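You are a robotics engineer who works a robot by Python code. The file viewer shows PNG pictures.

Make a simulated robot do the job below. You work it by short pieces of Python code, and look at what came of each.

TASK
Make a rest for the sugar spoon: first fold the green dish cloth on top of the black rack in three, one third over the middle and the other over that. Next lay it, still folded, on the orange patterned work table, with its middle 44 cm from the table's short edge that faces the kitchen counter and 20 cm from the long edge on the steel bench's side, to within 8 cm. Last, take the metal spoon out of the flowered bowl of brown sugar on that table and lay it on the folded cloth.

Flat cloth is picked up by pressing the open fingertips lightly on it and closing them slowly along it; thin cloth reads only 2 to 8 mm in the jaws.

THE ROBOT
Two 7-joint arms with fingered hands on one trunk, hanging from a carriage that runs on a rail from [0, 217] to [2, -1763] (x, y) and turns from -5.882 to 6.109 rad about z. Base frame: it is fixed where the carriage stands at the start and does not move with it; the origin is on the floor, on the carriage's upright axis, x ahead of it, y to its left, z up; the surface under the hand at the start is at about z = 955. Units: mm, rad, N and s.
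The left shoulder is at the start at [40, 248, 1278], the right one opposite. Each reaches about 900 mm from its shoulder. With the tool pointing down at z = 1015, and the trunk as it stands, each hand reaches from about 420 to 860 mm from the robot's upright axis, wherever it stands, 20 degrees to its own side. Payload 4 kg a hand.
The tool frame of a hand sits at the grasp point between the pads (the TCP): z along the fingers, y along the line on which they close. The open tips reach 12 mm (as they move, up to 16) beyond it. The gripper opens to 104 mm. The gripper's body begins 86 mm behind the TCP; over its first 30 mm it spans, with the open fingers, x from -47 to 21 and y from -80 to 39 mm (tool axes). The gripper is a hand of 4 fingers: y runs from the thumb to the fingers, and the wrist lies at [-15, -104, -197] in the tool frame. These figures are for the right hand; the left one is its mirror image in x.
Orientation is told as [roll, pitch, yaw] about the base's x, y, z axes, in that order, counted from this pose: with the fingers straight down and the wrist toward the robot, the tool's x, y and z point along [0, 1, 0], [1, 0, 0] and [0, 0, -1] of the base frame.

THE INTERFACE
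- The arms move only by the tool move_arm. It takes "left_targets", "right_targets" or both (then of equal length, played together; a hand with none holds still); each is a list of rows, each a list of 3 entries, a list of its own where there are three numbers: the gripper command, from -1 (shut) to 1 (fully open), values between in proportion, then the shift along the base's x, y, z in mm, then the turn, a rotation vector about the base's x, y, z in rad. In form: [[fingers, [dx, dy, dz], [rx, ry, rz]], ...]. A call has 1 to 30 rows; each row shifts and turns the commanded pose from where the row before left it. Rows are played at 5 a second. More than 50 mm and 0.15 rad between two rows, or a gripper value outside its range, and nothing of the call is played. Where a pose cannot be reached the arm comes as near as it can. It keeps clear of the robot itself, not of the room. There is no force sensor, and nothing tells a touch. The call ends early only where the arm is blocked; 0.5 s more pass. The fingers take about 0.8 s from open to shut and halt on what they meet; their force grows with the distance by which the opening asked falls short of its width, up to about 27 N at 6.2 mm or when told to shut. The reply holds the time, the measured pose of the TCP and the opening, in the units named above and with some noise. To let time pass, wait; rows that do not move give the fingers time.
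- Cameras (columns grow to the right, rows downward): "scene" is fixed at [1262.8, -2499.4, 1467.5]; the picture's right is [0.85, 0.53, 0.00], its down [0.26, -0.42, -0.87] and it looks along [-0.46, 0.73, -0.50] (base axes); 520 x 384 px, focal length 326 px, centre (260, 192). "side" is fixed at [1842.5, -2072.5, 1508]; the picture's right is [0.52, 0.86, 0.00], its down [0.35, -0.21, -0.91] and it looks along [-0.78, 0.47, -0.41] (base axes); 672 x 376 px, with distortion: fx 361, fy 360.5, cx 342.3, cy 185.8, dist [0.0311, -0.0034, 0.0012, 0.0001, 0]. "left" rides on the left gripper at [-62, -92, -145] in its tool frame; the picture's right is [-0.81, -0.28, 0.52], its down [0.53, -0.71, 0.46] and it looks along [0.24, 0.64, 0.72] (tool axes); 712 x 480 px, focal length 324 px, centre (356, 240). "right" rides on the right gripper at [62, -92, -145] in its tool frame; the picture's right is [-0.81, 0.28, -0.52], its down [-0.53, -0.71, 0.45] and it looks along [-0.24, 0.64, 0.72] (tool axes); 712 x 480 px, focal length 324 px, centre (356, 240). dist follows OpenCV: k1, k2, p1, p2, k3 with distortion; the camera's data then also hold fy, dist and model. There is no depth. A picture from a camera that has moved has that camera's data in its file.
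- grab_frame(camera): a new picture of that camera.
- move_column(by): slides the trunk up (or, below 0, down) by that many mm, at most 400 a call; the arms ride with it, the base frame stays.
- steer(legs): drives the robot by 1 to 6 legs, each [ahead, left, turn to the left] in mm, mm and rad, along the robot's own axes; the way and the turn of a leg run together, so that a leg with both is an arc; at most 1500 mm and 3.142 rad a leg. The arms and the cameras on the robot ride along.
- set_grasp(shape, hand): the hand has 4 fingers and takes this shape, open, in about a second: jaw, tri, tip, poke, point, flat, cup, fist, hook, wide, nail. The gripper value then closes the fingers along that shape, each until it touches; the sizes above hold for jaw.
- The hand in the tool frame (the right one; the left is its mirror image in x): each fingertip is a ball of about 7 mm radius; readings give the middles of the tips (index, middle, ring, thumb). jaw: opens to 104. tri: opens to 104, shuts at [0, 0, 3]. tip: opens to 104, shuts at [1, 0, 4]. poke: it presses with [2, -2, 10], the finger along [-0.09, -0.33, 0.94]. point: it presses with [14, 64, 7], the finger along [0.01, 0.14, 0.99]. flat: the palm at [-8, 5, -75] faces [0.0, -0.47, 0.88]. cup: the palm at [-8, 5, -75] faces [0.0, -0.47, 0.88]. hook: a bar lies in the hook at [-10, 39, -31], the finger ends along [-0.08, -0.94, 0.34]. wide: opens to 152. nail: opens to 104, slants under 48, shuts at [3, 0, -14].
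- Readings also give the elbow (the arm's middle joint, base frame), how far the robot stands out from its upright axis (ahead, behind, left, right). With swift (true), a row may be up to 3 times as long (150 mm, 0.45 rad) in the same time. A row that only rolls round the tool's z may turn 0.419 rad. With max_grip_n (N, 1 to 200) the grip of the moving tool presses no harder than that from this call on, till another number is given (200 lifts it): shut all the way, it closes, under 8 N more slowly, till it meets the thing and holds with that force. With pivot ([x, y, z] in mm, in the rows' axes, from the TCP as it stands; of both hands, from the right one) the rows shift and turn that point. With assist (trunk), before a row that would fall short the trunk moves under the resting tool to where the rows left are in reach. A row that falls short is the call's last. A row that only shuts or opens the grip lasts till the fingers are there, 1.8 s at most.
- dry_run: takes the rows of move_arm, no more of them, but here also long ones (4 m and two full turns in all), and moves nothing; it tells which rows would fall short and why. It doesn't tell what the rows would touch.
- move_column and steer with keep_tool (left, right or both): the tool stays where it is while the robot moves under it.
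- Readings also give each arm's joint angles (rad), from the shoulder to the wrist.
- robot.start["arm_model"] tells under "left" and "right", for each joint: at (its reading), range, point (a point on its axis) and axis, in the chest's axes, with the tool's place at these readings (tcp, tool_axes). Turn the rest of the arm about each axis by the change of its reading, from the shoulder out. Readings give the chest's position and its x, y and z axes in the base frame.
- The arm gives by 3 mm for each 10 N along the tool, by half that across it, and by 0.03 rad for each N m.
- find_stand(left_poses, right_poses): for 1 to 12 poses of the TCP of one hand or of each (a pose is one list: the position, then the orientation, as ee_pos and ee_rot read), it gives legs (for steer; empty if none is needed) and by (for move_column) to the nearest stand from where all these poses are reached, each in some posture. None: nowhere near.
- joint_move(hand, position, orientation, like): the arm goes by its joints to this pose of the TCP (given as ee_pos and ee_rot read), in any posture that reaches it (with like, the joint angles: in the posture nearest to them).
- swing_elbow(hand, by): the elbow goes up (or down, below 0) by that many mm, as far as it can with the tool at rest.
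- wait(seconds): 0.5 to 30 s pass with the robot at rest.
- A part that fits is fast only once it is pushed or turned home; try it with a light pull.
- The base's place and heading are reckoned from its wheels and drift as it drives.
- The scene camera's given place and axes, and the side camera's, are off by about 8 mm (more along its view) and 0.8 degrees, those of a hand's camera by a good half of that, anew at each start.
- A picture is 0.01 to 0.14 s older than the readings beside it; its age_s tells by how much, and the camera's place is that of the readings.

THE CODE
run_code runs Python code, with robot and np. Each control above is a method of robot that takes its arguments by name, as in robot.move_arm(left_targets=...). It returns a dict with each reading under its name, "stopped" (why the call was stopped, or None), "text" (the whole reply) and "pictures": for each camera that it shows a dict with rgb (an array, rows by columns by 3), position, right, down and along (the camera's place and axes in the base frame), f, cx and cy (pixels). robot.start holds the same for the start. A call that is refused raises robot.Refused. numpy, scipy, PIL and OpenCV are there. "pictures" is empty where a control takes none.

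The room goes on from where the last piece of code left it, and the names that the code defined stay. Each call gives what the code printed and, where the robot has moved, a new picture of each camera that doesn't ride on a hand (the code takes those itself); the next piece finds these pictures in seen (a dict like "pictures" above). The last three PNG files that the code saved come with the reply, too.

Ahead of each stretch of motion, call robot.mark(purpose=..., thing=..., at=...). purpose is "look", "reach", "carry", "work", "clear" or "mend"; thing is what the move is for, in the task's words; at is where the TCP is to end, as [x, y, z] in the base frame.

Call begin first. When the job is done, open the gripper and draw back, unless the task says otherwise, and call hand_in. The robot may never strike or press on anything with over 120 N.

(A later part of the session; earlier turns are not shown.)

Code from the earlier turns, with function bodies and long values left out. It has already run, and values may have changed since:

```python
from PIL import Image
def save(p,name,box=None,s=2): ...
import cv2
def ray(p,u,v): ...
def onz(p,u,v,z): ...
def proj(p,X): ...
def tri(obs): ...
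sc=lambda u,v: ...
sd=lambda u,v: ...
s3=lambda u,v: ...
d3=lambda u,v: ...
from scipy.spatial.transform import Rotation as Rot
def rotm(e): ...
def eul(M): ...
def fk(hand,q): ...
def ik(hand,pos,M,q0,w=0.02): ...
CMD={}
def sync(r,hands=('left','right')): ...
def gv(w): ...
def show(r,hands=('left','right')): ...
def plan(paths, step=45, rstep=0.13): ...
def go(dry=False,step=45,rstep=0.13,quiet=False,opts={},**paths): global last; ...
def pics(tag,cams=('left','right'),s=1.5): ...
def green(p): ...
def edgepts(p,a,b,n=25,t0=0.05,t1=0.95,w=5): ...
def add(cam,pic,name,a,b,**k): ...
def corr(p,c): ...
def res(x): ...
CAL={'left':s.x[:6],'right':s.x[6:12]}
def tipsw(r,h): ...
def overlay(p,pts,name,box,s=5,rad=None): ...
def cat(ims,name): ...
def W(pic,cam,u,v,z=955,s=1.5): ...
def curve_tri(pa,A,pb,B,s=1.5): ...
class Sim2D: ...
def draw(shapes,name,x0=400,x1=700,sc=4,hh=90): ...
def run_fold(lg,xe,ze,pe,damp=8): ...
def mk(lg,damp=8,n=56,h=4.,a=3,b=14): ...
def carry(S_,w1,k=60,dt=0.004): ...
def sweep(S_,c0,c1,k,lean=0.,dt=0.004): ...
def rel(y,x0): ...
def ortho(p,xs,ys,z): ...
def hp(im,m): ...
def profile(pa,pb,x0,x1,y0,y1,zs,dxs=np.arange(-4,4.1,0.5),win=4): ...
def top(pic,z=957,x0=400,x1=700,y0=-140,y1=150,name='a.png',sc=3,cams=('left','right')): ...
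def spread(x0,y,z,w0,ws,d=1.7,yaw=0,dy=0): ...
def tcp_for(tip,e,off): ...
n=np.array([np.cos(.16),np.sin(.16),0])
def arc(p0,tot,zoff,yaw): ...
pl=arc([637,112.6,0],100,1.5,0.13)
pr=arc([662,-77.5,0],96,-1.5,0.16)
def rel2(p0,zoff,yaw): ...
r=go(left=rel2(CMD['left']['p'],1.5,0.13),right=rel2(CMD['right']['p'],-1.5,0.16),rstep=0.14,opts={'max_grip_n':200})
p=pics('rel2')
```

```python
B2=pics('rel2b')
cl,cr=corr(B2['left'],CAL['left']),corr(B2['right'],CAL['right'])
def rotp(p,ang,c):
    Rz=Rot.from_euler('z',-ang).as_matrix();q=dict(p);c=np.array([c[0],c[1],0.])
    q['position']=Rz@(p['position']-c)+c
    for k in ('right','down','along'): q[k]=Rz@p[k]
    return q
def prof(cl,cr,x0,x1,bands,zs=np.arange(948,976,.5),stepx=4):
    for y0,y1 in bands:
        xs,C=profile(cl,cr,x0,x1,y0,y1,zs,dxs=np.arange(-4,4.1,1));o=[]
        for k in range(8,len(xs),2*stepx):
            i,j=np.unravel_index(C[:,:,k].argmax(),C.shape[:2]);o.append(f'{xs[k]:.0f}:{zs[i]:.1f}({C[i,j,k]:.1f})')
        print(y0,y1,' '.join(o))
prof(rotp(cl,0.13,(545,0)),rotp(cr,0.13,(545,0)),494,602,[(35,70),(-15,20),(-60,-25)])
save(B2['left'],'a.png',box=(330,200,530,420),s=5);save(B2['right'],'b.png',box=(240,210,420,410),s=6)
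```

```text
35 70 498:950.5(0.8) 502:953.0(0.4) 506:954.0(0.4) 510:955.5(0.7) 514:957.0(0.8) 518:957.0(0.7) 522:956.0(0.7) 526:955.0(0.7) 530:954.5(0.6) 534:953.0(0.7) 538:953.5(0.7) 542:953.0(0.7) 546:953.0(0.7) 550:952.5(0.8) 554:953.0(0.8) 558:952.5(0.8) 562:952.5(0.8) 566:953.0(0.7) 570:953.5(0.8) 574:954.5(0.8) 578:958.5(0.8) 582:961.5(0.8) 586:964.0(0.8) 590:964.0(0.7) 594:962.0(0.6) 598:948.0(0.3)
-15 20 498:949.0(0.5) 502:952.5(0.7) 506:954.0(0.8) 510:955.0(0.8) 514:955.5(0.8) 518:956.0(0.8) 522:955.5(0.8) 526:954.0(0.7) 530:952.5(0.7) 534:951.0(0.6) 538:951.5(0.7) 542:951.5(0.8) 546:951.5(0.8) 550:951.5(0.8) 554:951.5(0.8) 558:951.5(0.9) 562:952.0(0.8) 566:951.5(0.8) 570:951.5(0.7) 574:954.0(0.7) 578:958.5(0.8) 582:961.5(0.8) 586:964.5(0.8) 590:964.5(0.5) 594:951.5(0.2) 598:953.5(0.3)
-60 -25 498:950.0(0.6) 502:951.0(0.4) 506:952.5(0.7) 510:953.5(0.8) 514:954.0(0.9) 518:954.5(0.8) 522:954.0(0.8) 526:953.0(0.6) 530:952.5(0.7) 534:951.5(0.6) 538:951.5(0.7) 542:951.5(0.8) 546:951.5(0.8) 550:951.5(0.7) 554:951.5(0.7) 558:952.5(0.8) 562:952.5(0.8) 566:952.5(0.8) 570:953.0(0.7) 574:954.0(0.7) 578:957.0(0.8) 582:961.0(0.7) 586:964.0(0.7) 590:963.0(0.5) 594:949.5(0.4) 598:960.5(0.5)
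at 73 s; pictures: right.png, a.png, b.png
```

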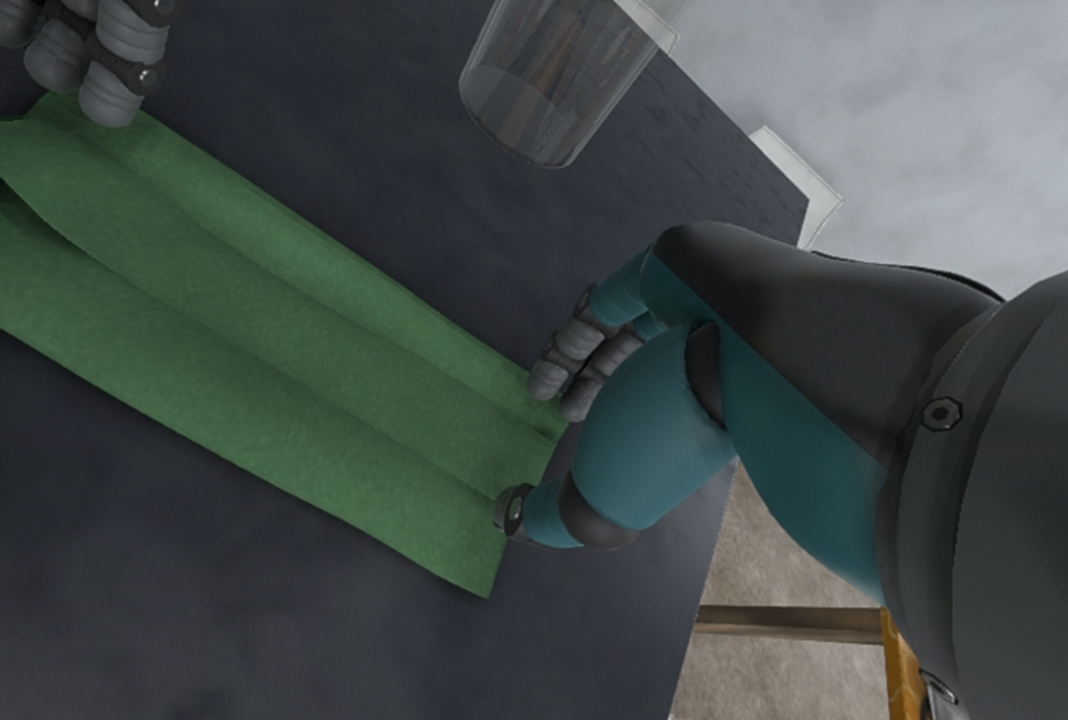

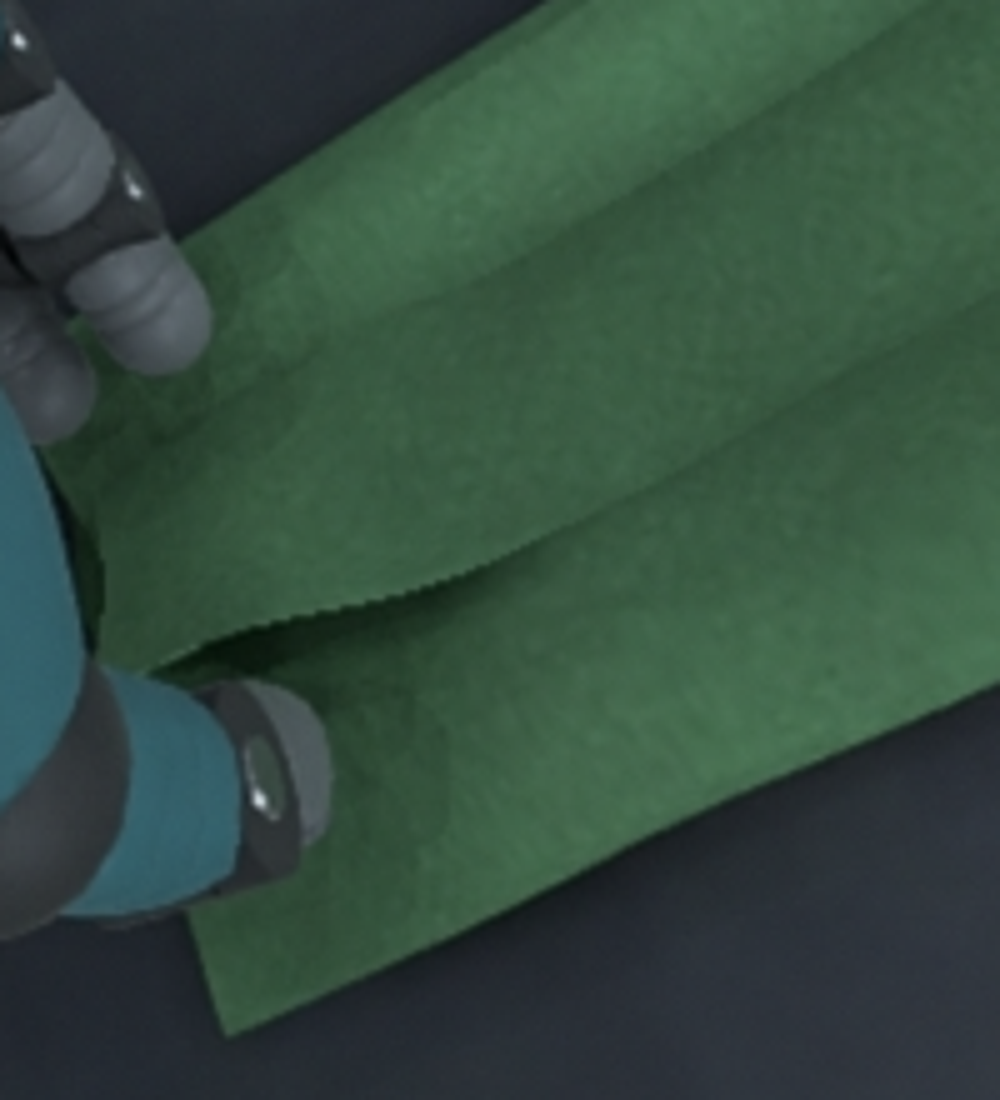

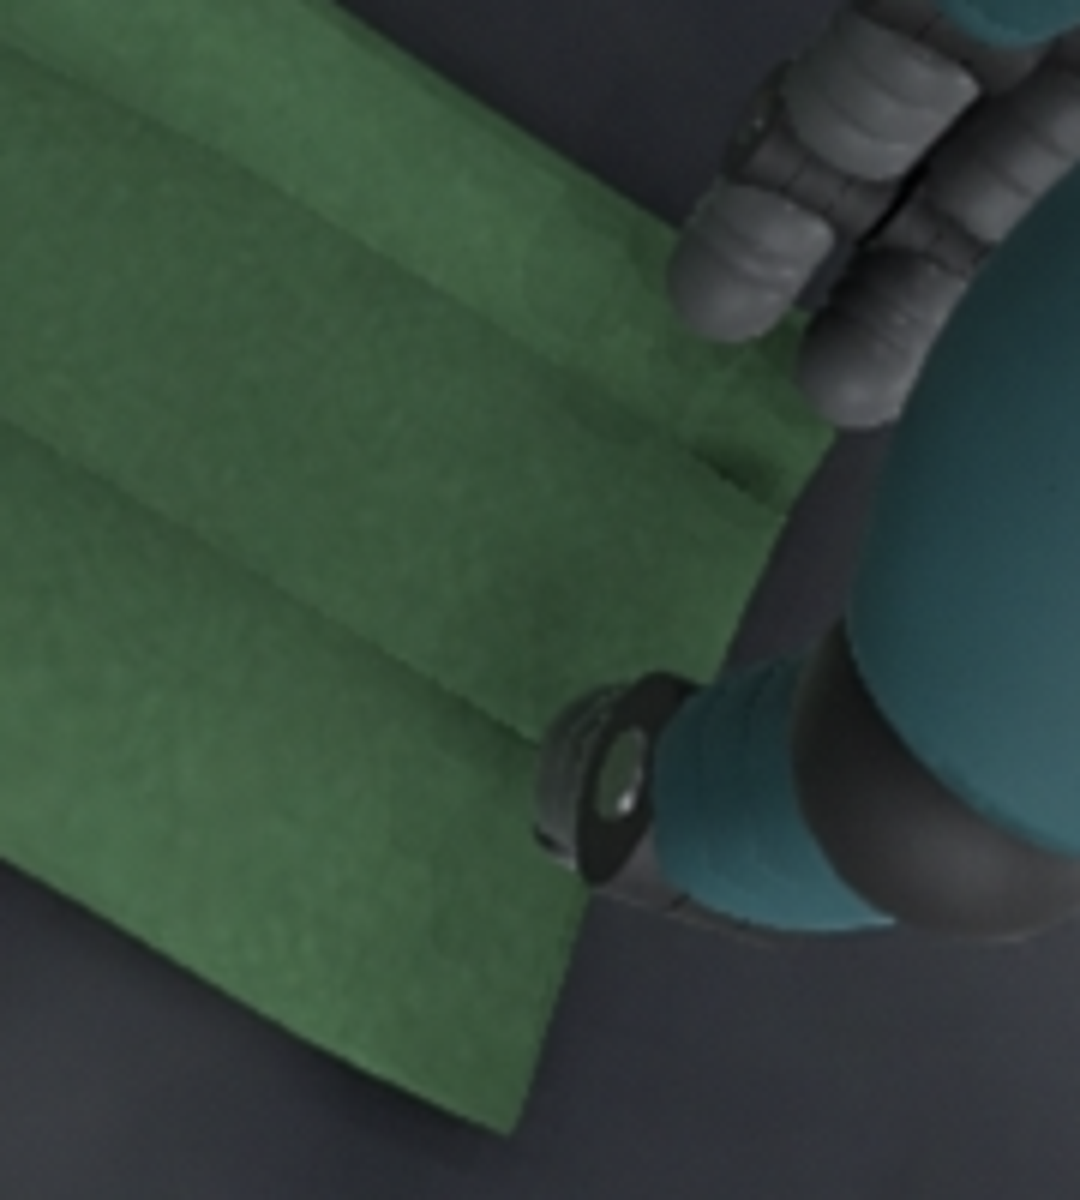

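```python
robot.mark(purpose='work',thing='green dish cloth, hem of the second fold',at=[564,101,968])
pl=[([552,99,991],[0,0.03,0.12],gv(22),2),([564.5,101,984],[0,0.05,0.12],gv(9),2),(None,None,None,1),([564.5,101,967.5],None,None,3)]
pr=[([582,-93,989],[0,0.03,0.15],gv(22),2),([592,-91,981],[0,0.055,0.15],gv(10),2),(None,None,None,1),([592,-91,964.5],None,None,3)]
r=go(left=pl,right=pr)
print(tipsw(r,'left'),tipsw(r,'right'))
p=pics('pin20');top(p,x0=460,x1=680,sc=3)
```

```text
t 74.9 stopped None base [-1.9, 0.1, -0.0] chest [0.9, 0.0, 1428.2]
left [564.3, 99.8, 968.3] [-0.006, 0.049, 0.12] w 9.6 cmd [564.5 101.  967.5] elbow [180.4, 308.1, 1142.3] 
   tips [[-5.8, 9.2, 2.6], [11.1, 10.7, 3.2], [27.8, 12.0, 0.2], [-0.5, -12.1, 3.2]] q [0.377, 0.237, -0.654, 1.58, 0.003, -1.304, 0.789]
right [595.5, -91.2, 969.2] [0.0, 0.048, 0.153] w 8.9 cmd [592.  -91.  964.5] elbow [241.7, -359.5, 1197.6] 
   tips [[5.5, 11.0, 4.7], [-10.7, 11.3, 3.7], [-28.2, 12.8, 0.6], [-0.2, -12.7, 3.5]] q [0.667, 0.421, -0.998, 1.461, 0.375, -1.089, 0.749]
[[574.   95.1 965.3]
 [573.4 112.1 964.5]
 [572.9 128.8 967.3]
 [552.2  97.8 965.7]] [[ 605.3  -84.1  964. ]
 [ 608.1 -100.1  965. ]
 [ 612.4 -117.1  968. ]
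 [ 582.8  -93.4  966.3]]
at 75 s; pictures: scene, side, left.png, right.png, a.png
```

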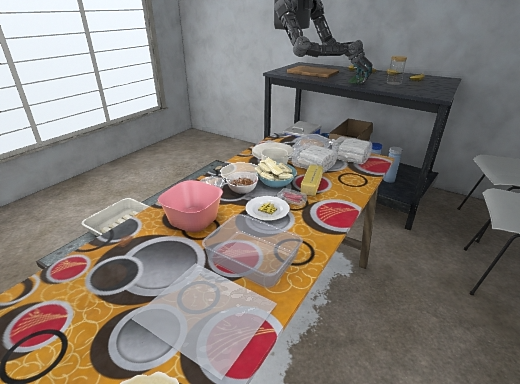

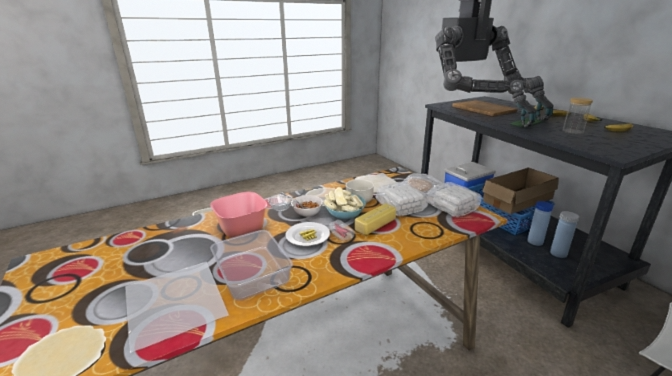

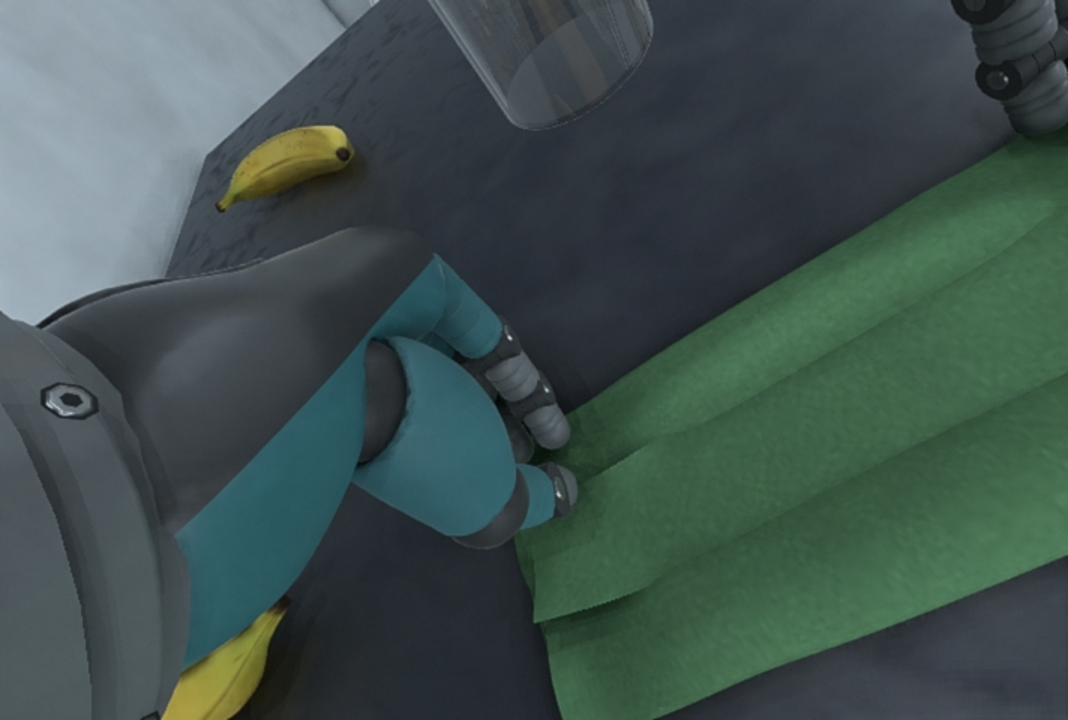

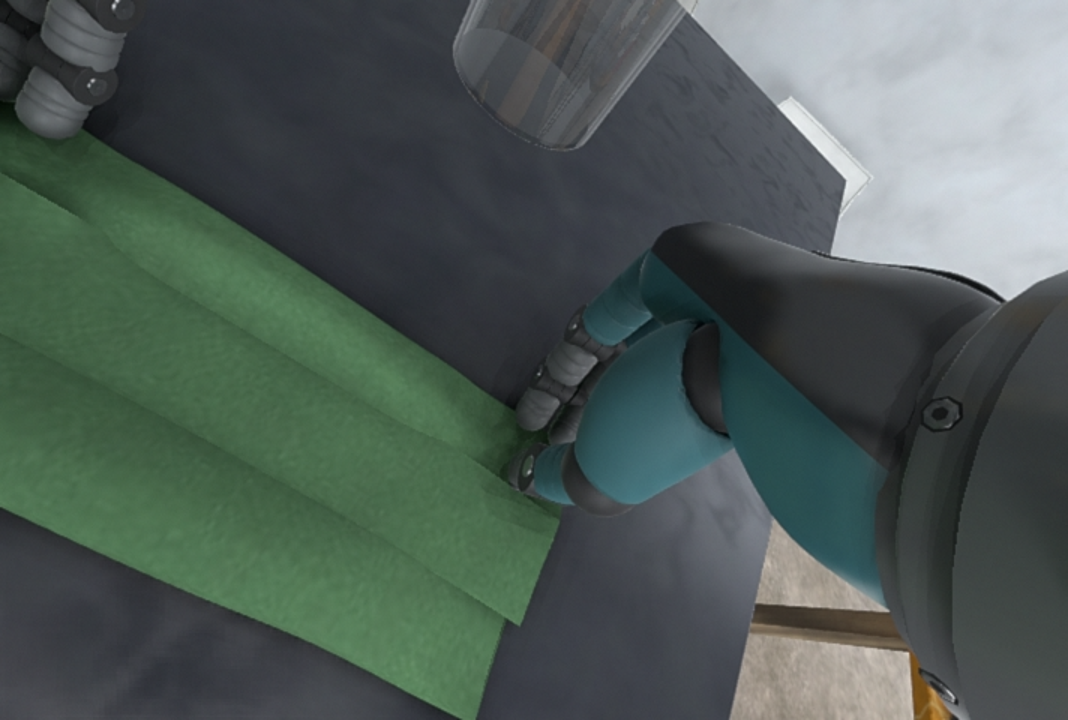

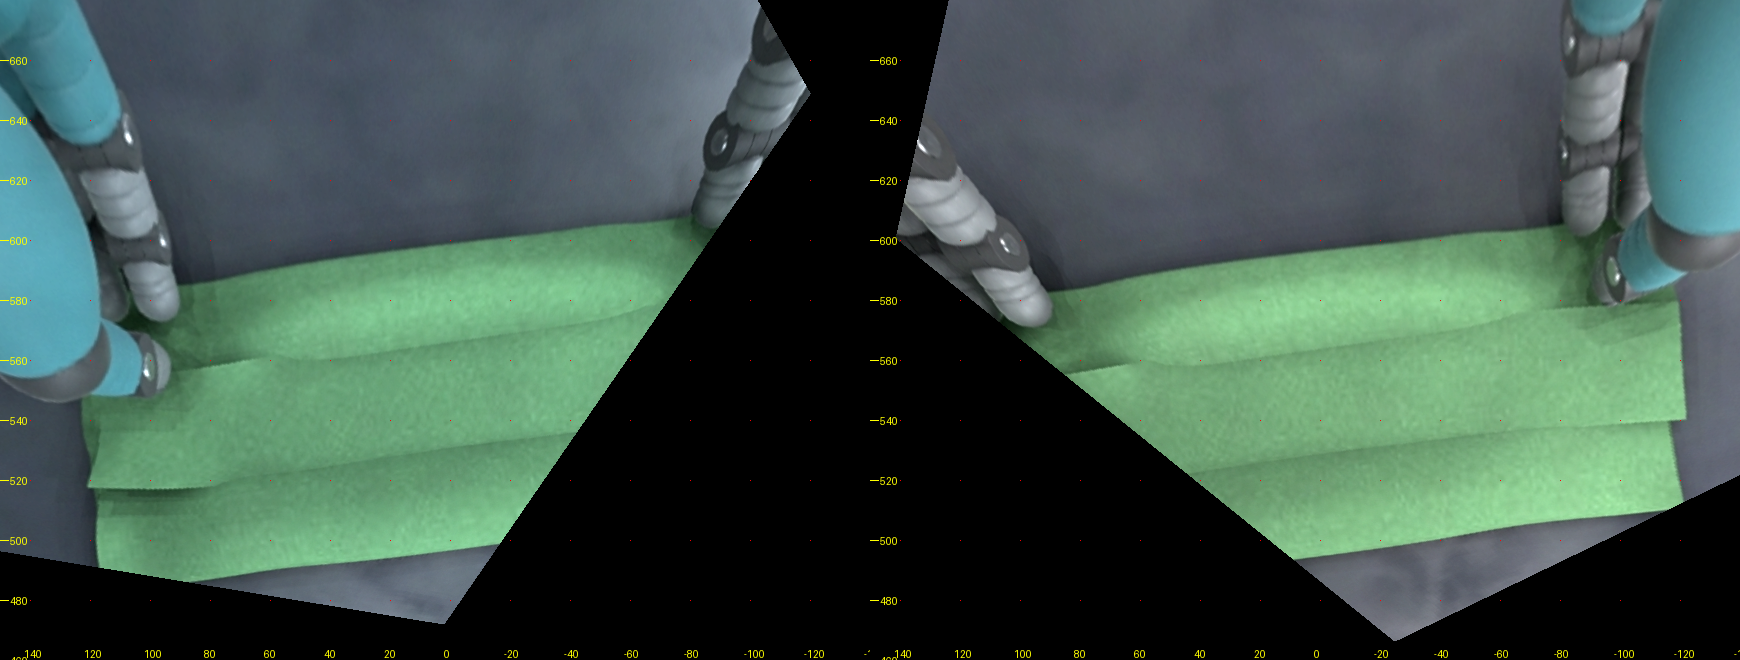

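```python
def spread2(p0,yaw,w0,ws,d):
    nn=np.array([np.cos(yaw),np.sin(yaw),0])
    return [(np.array(p0,float)-nn*((w-w0)/2),[0,d/(w+14),yaw],gv(w),1) for w in ws]
ws=list(range(16,95,7))
pl=[(None,None,None,1)]*3+spread2([564.5,101,967.3],0.12,9,ws,1.1)
pr=[([591,-91,970],None,None,1),([588.5,-91.5,969],None,None,1),([588.5,-91.5,964.5],None,None,1)]+spread2([588.5,-91.5,964.5],0.15,10,ws,1.3)
pl+=[(pl[-1][0]+[-3,0,9],None,gv(98),1),(pl[-1][0]+[-3,0,30],[0,0,0.12],gv(102),1)]
pr+=[(pr[-1][0]+[-3,0,9],None,gv(98),1),(pr[-1][0]+[-3,0,30],[0,0,0.15],gv(102),1)]
r=go(left=pl,right=pr)
print(tipsw(r,'left'),tipsw(r,'right'))
p=pics('pin21');top(p,x0=430,x1=660,sc=3)
```

```text
t 78.8 stopped None base [-1.9, 0.1, -0.0] chest [0.5, -0.1, 1427.8]
left [518.8, 96.4, 996.3] [-0.005, 0.006, 0.119] w 98.1 cmd [519.8  96.  997.3] elbow [150.9, 326.4, 1130.7] 
   tips [[-5.9, 55.6, 3.6], [11.4, 59.0, 3.9], [28.4, 57.2, 0.8], [0.6, -59.3, 1.6]] q [0.279, 0.3, -0.677, 1.819, -0.054, -1.4, 0.841]
right [543.4, -97.3, 996.7] [0.002, 0.002, 0.149] w 95.3 cmd [544.5 -97.7 994.5] elbow [213.3, -397.2, 1194.4] 
   tips [[5.9, 54.0, 4.3], [-11.4, 57.4, 3.6], [-27.3, 58.9, 0.9], [-0.4, -58.3, 1.8]] q [0.581, 0.552, -0.993, 1.749, 0.307, -1.18, 0.852]
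[[574.7  97.1 992.4]
 [576.  114.7 992. ]
 [572.2 131.4 995. ]
 [459.8  89.9 995.1]] [[ 595.9  -83.4  992.3]
 [ 601.8 -100.   993. ]
 [ 605.7 -115.6  995.6]
 [ 485.8 -106.3  995. ]]
at 81 s; pictures: scene, side, left.png, right.png, a.png
```

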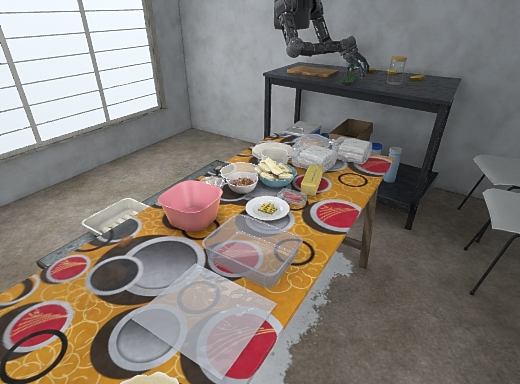

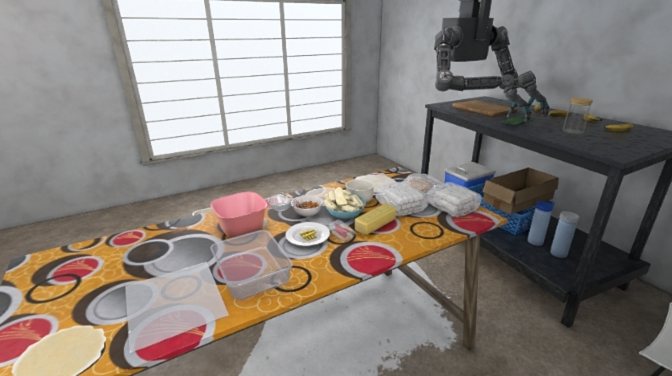

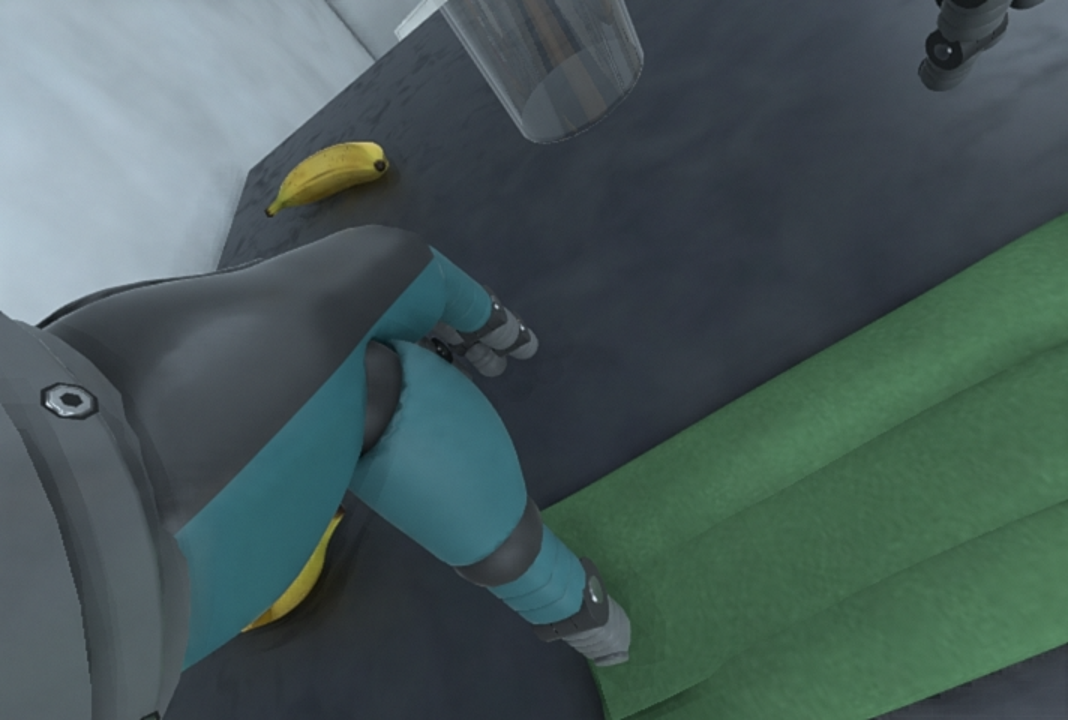

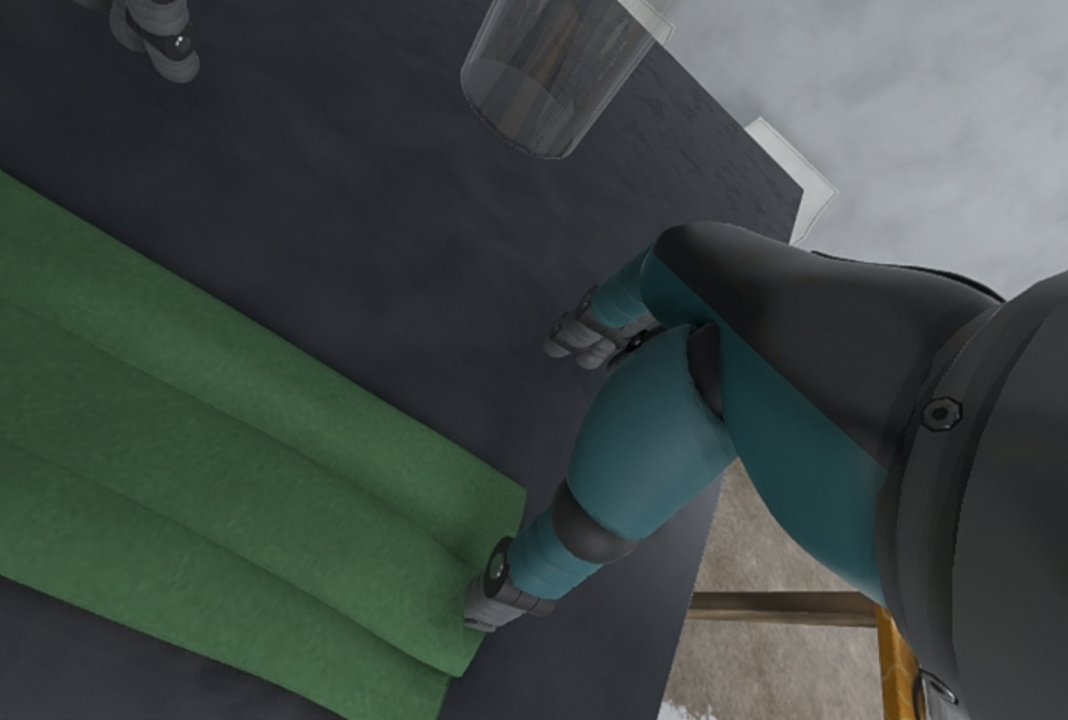

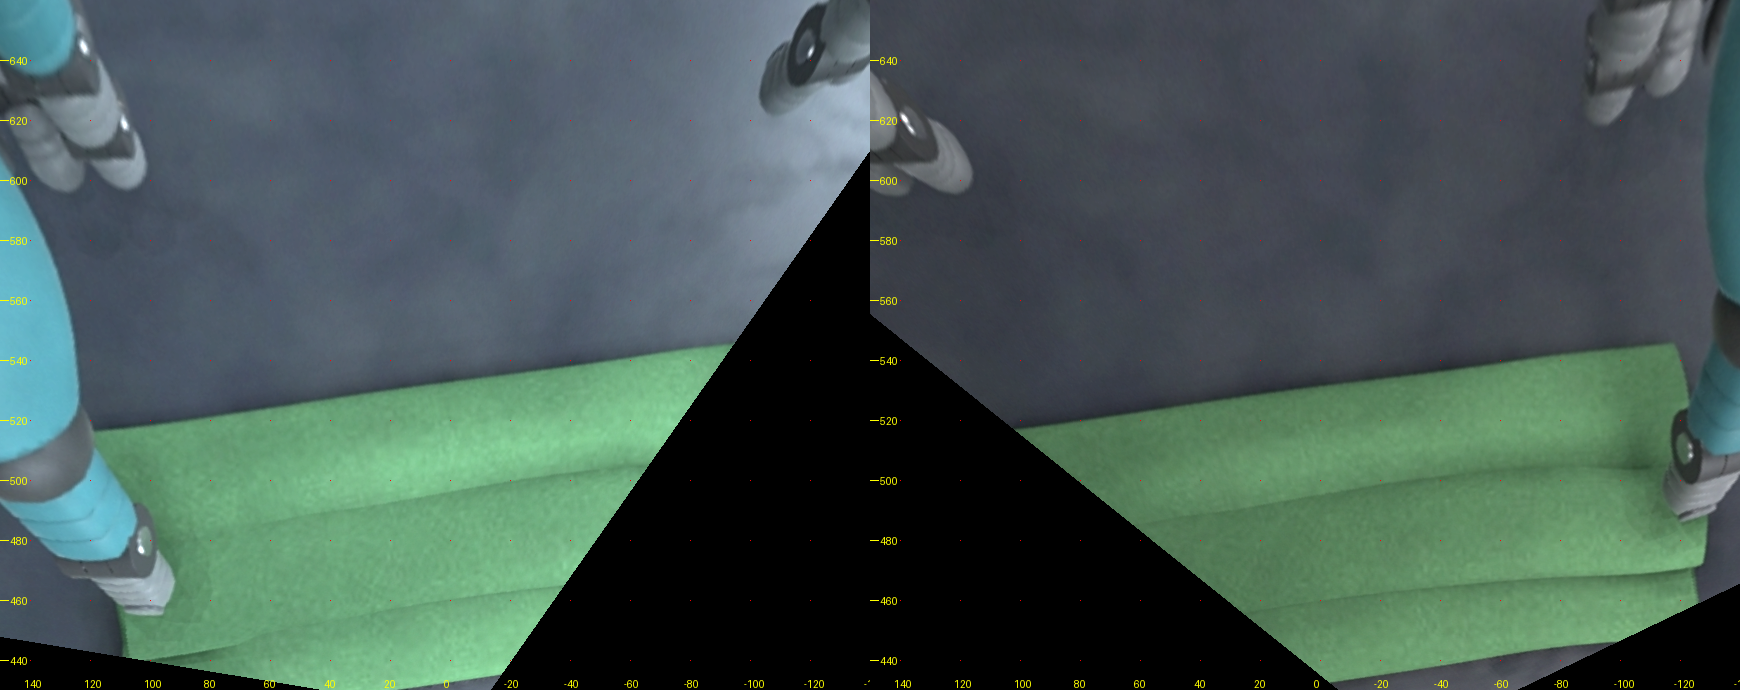

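```python
B3=pics('pin22')
cl,cr=corr(B3['left'],CAL['left']),corr(B3['right'],CAL['right'])
prof(rotp(cl,0.125,(490,0)),rotp(cr,0.125,(490,0)),436,540,[(30,65),(-15,20),(-55,-25)],zs=np.arange(944,974,.5))
def enh(p,box,s,lo=50,hi=125):
    g=p['rgb'][box[1]:box[3],box[0]:box[2],1].astype(float);g=cv2.GaussianBlur(g,(0,0),0.8)
    lo,hi=np.percentile(g,[25,99]);g=np.clip((g-lo)/(hi-lo),0,1)*255
    return Image.fromarray(g.astype(np.uint8)).resize(((box[2]-box[0])*s,(box[3]-box[1])*s),Image.BICUBIC).convert('RGB')
cat([enh(B3['left'],(350,280,560,480),4),enh(B3['right'],(170,280,380,480),4)],'b.png')
top(B3,x0=420,x1=570,sc=3)
```

```text
30 65 440:944.0(0.0) 444:944.0(0.0) 448:944.0(0.0) 452:944.0(0.0) 456:944.5(0.0) 460:949.0(0.1) 464:961.5(0.3) 468:947.5(0.2) 472:955.0(0.3) 476:966.5(0.2) 480:946.5(0.2) 484:958.5(0.3) 488:945.5(0.4) 492:957.5(0.4) 496:958.5(0.5) 500:959.0(0.8) 504:960.5(0.9) 508:961.0(0.8) 512:962.0(0.8) 516:962.0(0.6) 520:961.0(0.7) 524:960.0(0.7) 528:959.5(0.6) 532:957.5(0.5) 536:948.5(0.3)
-15 20 440:945.0(0.4) 444:962.0(0.5) 448:963.0(0.3) 452:964.0(0.5) 456:963.0(0.8) 460:962.0(0.7) 464:962.0(0.8) 468:961.5(0.9) 472:961.0(0.8) 476:961.0(0.8) 480:960.5(0.8) 484:960.5(0.8) 488:959.5(0.8) 492:959.0(0.8) 496:959.0(0.8) 500:960.0(0.8) 504:962.0(0.8) 508:963.0(0.8) 512:964.0(0.7) 516:964.0(0.7) 520:964.0(0.8) 524:962.5(0.7) 528:961.5(0.5) 532:959.5(0.6) 536:949.0(0.2)
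-55 -25 440:944.0(0.0) 444:944.0(0.0) 448:944.0(0.0) 452:944.0(0.2) 456:951.5(0.3) 460:961.5(0.3) 464:963.0(0.3) 468:964.5(0.3) 472:944.5(0.2) 476:964.0(0.3) 480:964.0(0.4) 484:963.5(0.5) 488:963.0(0.7) 492:961.5(0.8) 496:961.0(0.6) 500:961.0(0.6) 504:962.5(0.6) 508:964.5(0.7) 512:965.5(0.6) 516:965.0(0.7) 520:965.0(0.8) 524:963.5(0.8) 528:962.0(0.5) 532:960.0(0.4) 536:944.5(0.2)
at 84 s; pictures: right.png, b.png, a.png
```

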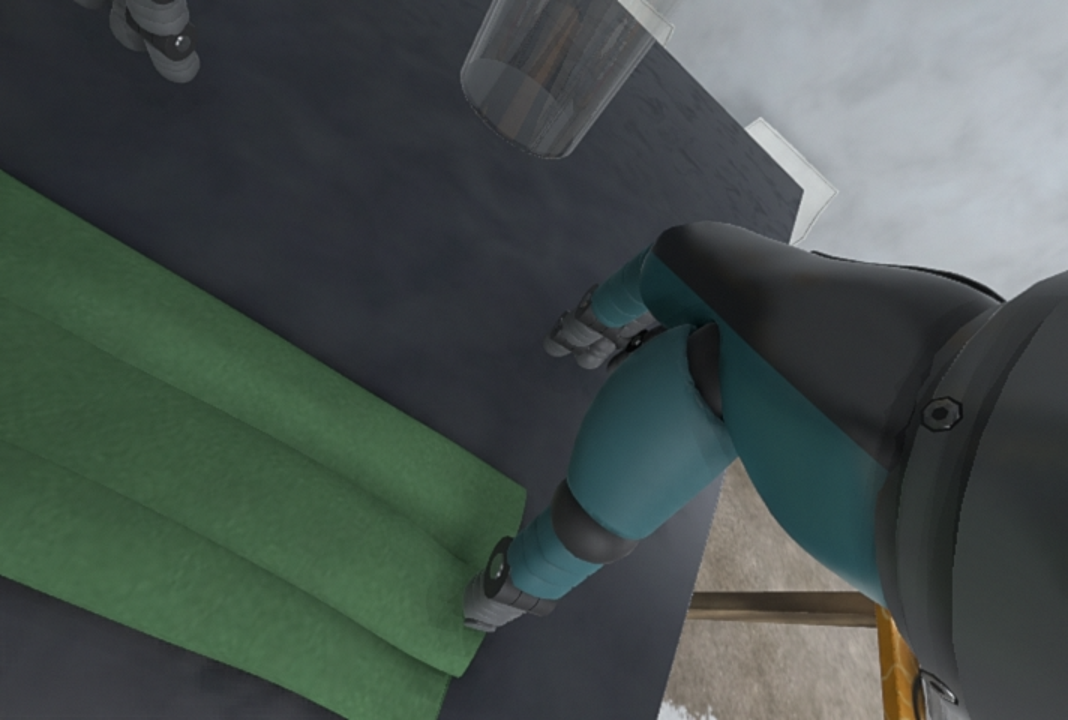

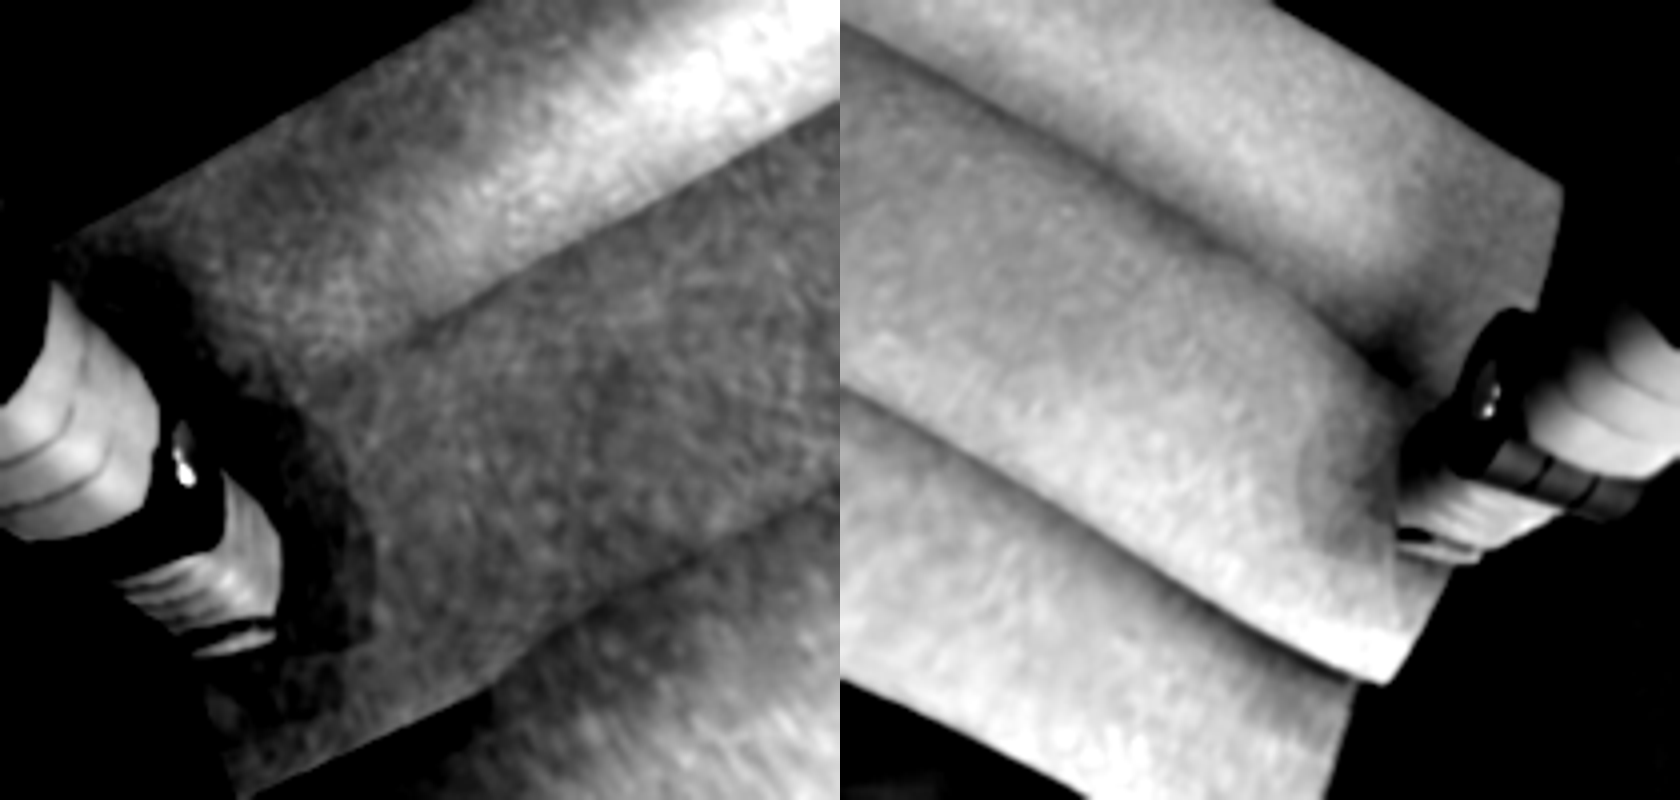

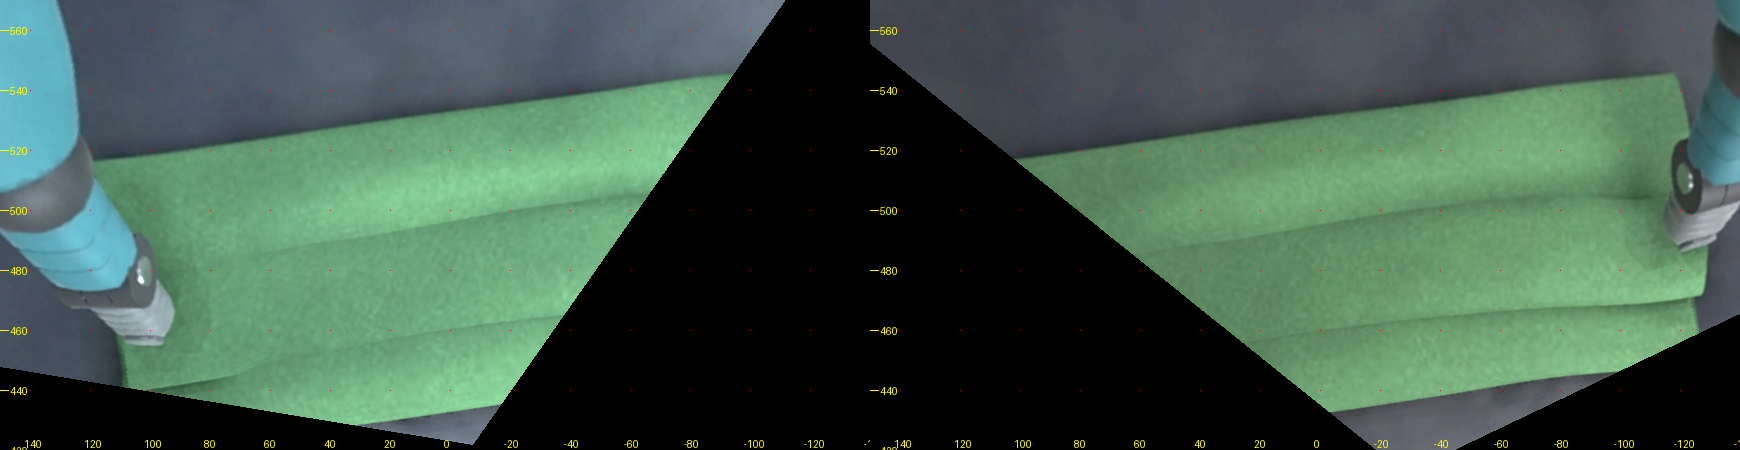

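```python
robot.mark(purpose='mend',thing='green dish cloth, hem of the second fold',at=[496,92,966])
pl=[([505,94,991],[0,0.04,0.12],gv(35),2),([497,92,982],[0,0.08,0.12],gv(9),3),(None,None,None,1),([497,92,965.3],None,None,3)]
pr=[([528,-98,989],[0,0.04,0.13],gv(35),2),([520,-98,980],[0,0.085,0.13],gv(10),3),(None,None,None,1),([520,-98,961.5],None,None,3)]
r=go(left=pl,right=pr)
print(tipsw(r,'left'),tipsw(r,'right'))
p=pics('pin23');top(p,x0=410,x1=570,sc=3)
```

```text
t 86.4 stopped None base [-1.9, 0.1, -0.0] chest [1.3, -0.6, 1428.4]
left [497.6, 92.3, 967.6] [-0.006, 0.078, 0.121] w 8.4 cmd [497.   92.  965.3] elbow [138.3, 321.0, 1127.4] 
   tips [[-6.0, 8.0, 1.8], [11.1, 8.5, 2.8], [28.2, 13.5, -0.6], [-0.2, -11.5, 2.7]] q [0.239, 0.29, -0.684, 1.787, -0.038, -1.396, 0.845]
right [523.4, -97.3, 967.5] [0.001, 0.075, 0.127] w 8.3 cmd [520.  -98.  961.5] elbow [207.0, -391.0, 1189.9] 
   tips [[6.1, 6.0, 1.7], [-11.3, 8.9, 2.0], [-27.1, 9.5, 0.4], [-0.3, -7.4, 0.9]] q [0.557, 0.541, -1.021, 1.723, 0.318, -1.197, 0.88]
[[506.1  87.3 965.2]
 [504.5 104.3 964.1]
 [507.6 121.9 967. ]
 [486.   90.7 965.8]] [[ 528.4  -90.5  965.4]
 [ 533.5 -107.4  964.8]
 [ 536.2 -123.   966.4]
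 [ 516.1  -98.5  967.2]]
at 86 s; pictures: scene, side, left.png, right.png, a.png
```

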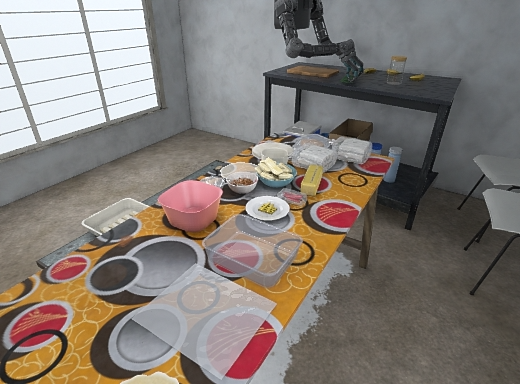

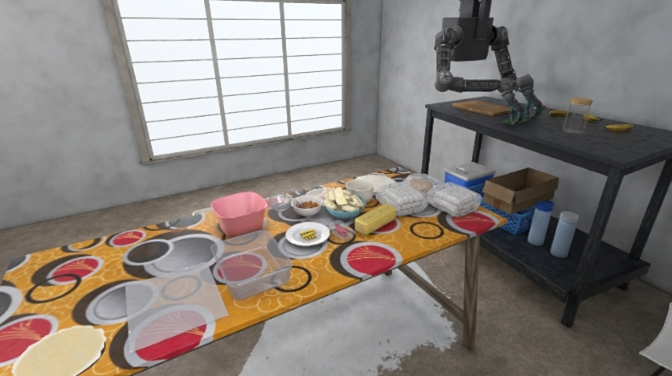

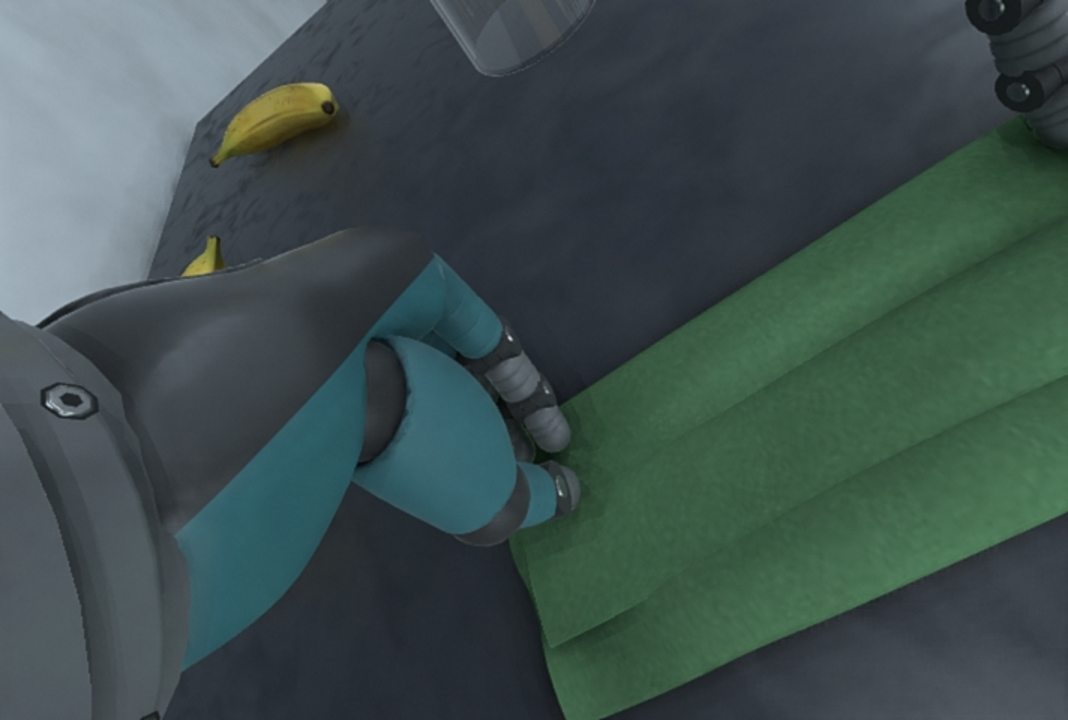

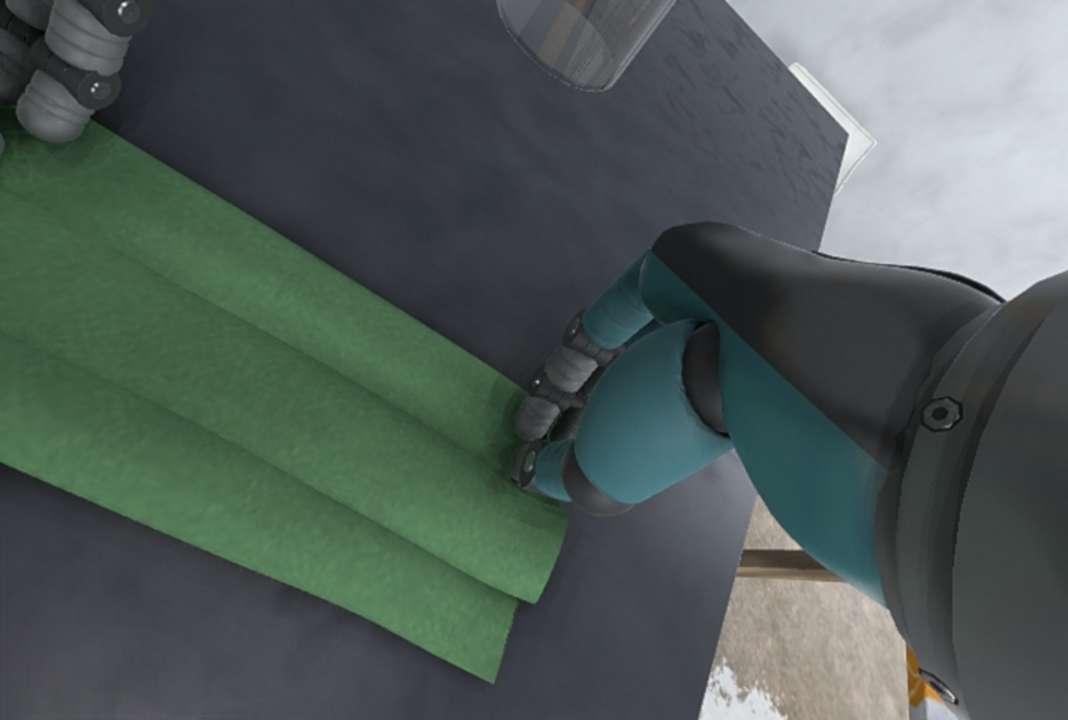

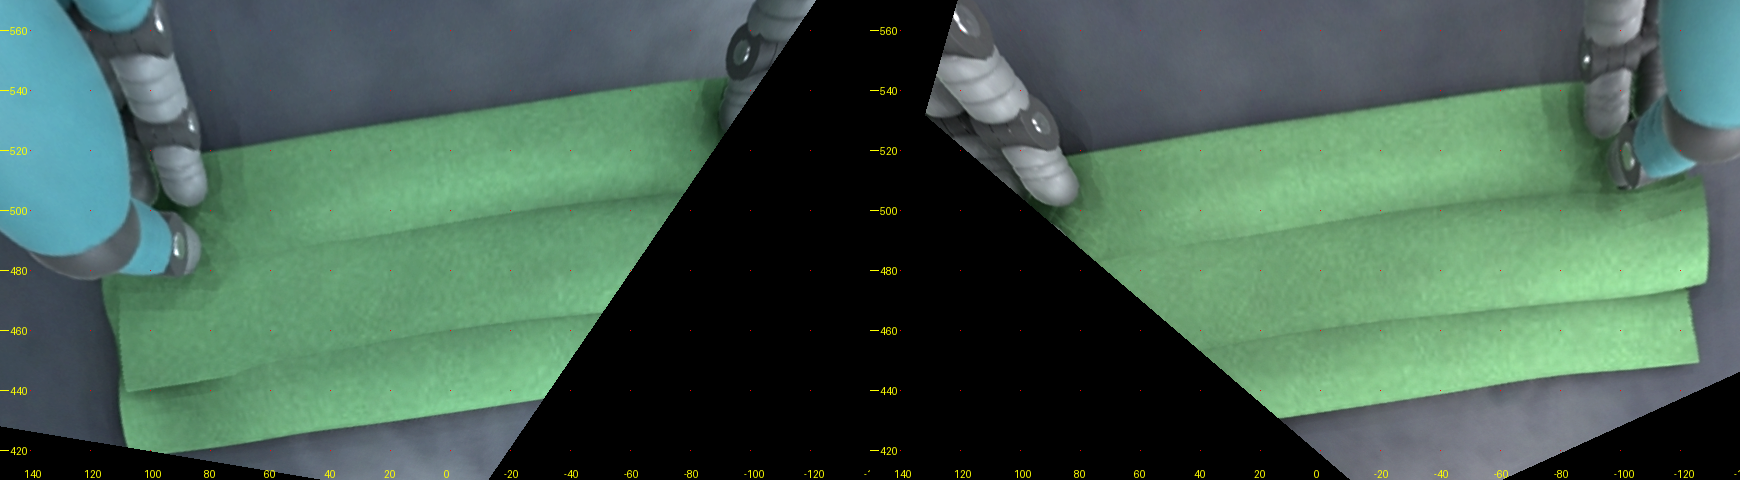

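```python
ws=list(range(15,94,6))
pl=spread2([497,92,965.3],0.12,9,ws,1.6)
pr=spread2([520,-98,961.8],0.13,10,ws,1.7)
pl+=[(pl[-1][0]+[-2,0,11],None,gv(97),1),(pl[-1][0]+[-2,0,32],[0,0,0.12],gv(101),1)]
pr+=[(pr[-1][0]+[-2,0,11],None,gv(97),1),(pr[-1][0]+[-2,0,32],[0,0,0.13],gv(101),1)]
r=go(left=pl,right=pr)
print(tipsw(r,'left'),tipsw(r,'right'))
p=pics('pin24');top(p,x0=360,x1=570,sc=3)
```

```text
t 90.2 stopped None base [-1.9, 0.1, -0.0] chest [-0.0, 0.1, 1427.6]
left [451.9, 89.0, 996.8] [-0.005, 0.007, 0.121] w 97.8 cmd [453.3  87.  997.3] elbow [107.2, 341.4, 1122.5] 
   tips [[-5.4, 55.9, 4.0], [10.7, 57.9, 3.9], [26.8, 58.1, 0.5], [-0.1, -58.8, 2.2]] q [0.14, 0.34, -0.724, 2.002, -0.145, -1.463, 0.904]
right [476.2, -104.3, 995.4] [0.001, 0.001, 0.135] w 97.8 cmd [ 476.9 -103.4  993.8] elbow [179.0, -423.1, 1189.0] 
   tips [[5.4, 56.6, 2.3], [-11.2, 57.8, 3.4], [-27.8, 57.9, 0.3], [0.2, -58.4, 2.8]] q [0.459, 0.648, -1.007, 1.965, 0.209, -1.246, 0.962]
[[508.   90.4 992.4]
 [508.1 106.6 992.4]
 [506.3 122.6 995.8]
 [393.5  81.8 995. ]] [[ 531.6  -91.3  993. ]
 [ 535.  -107.6  991.9]
 [ 537.3 -124.1  995. ]
 [ 418.3 -112.   992.7]]
at 90 s; pictures: scene, side, left.png, right.png, a.png
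```

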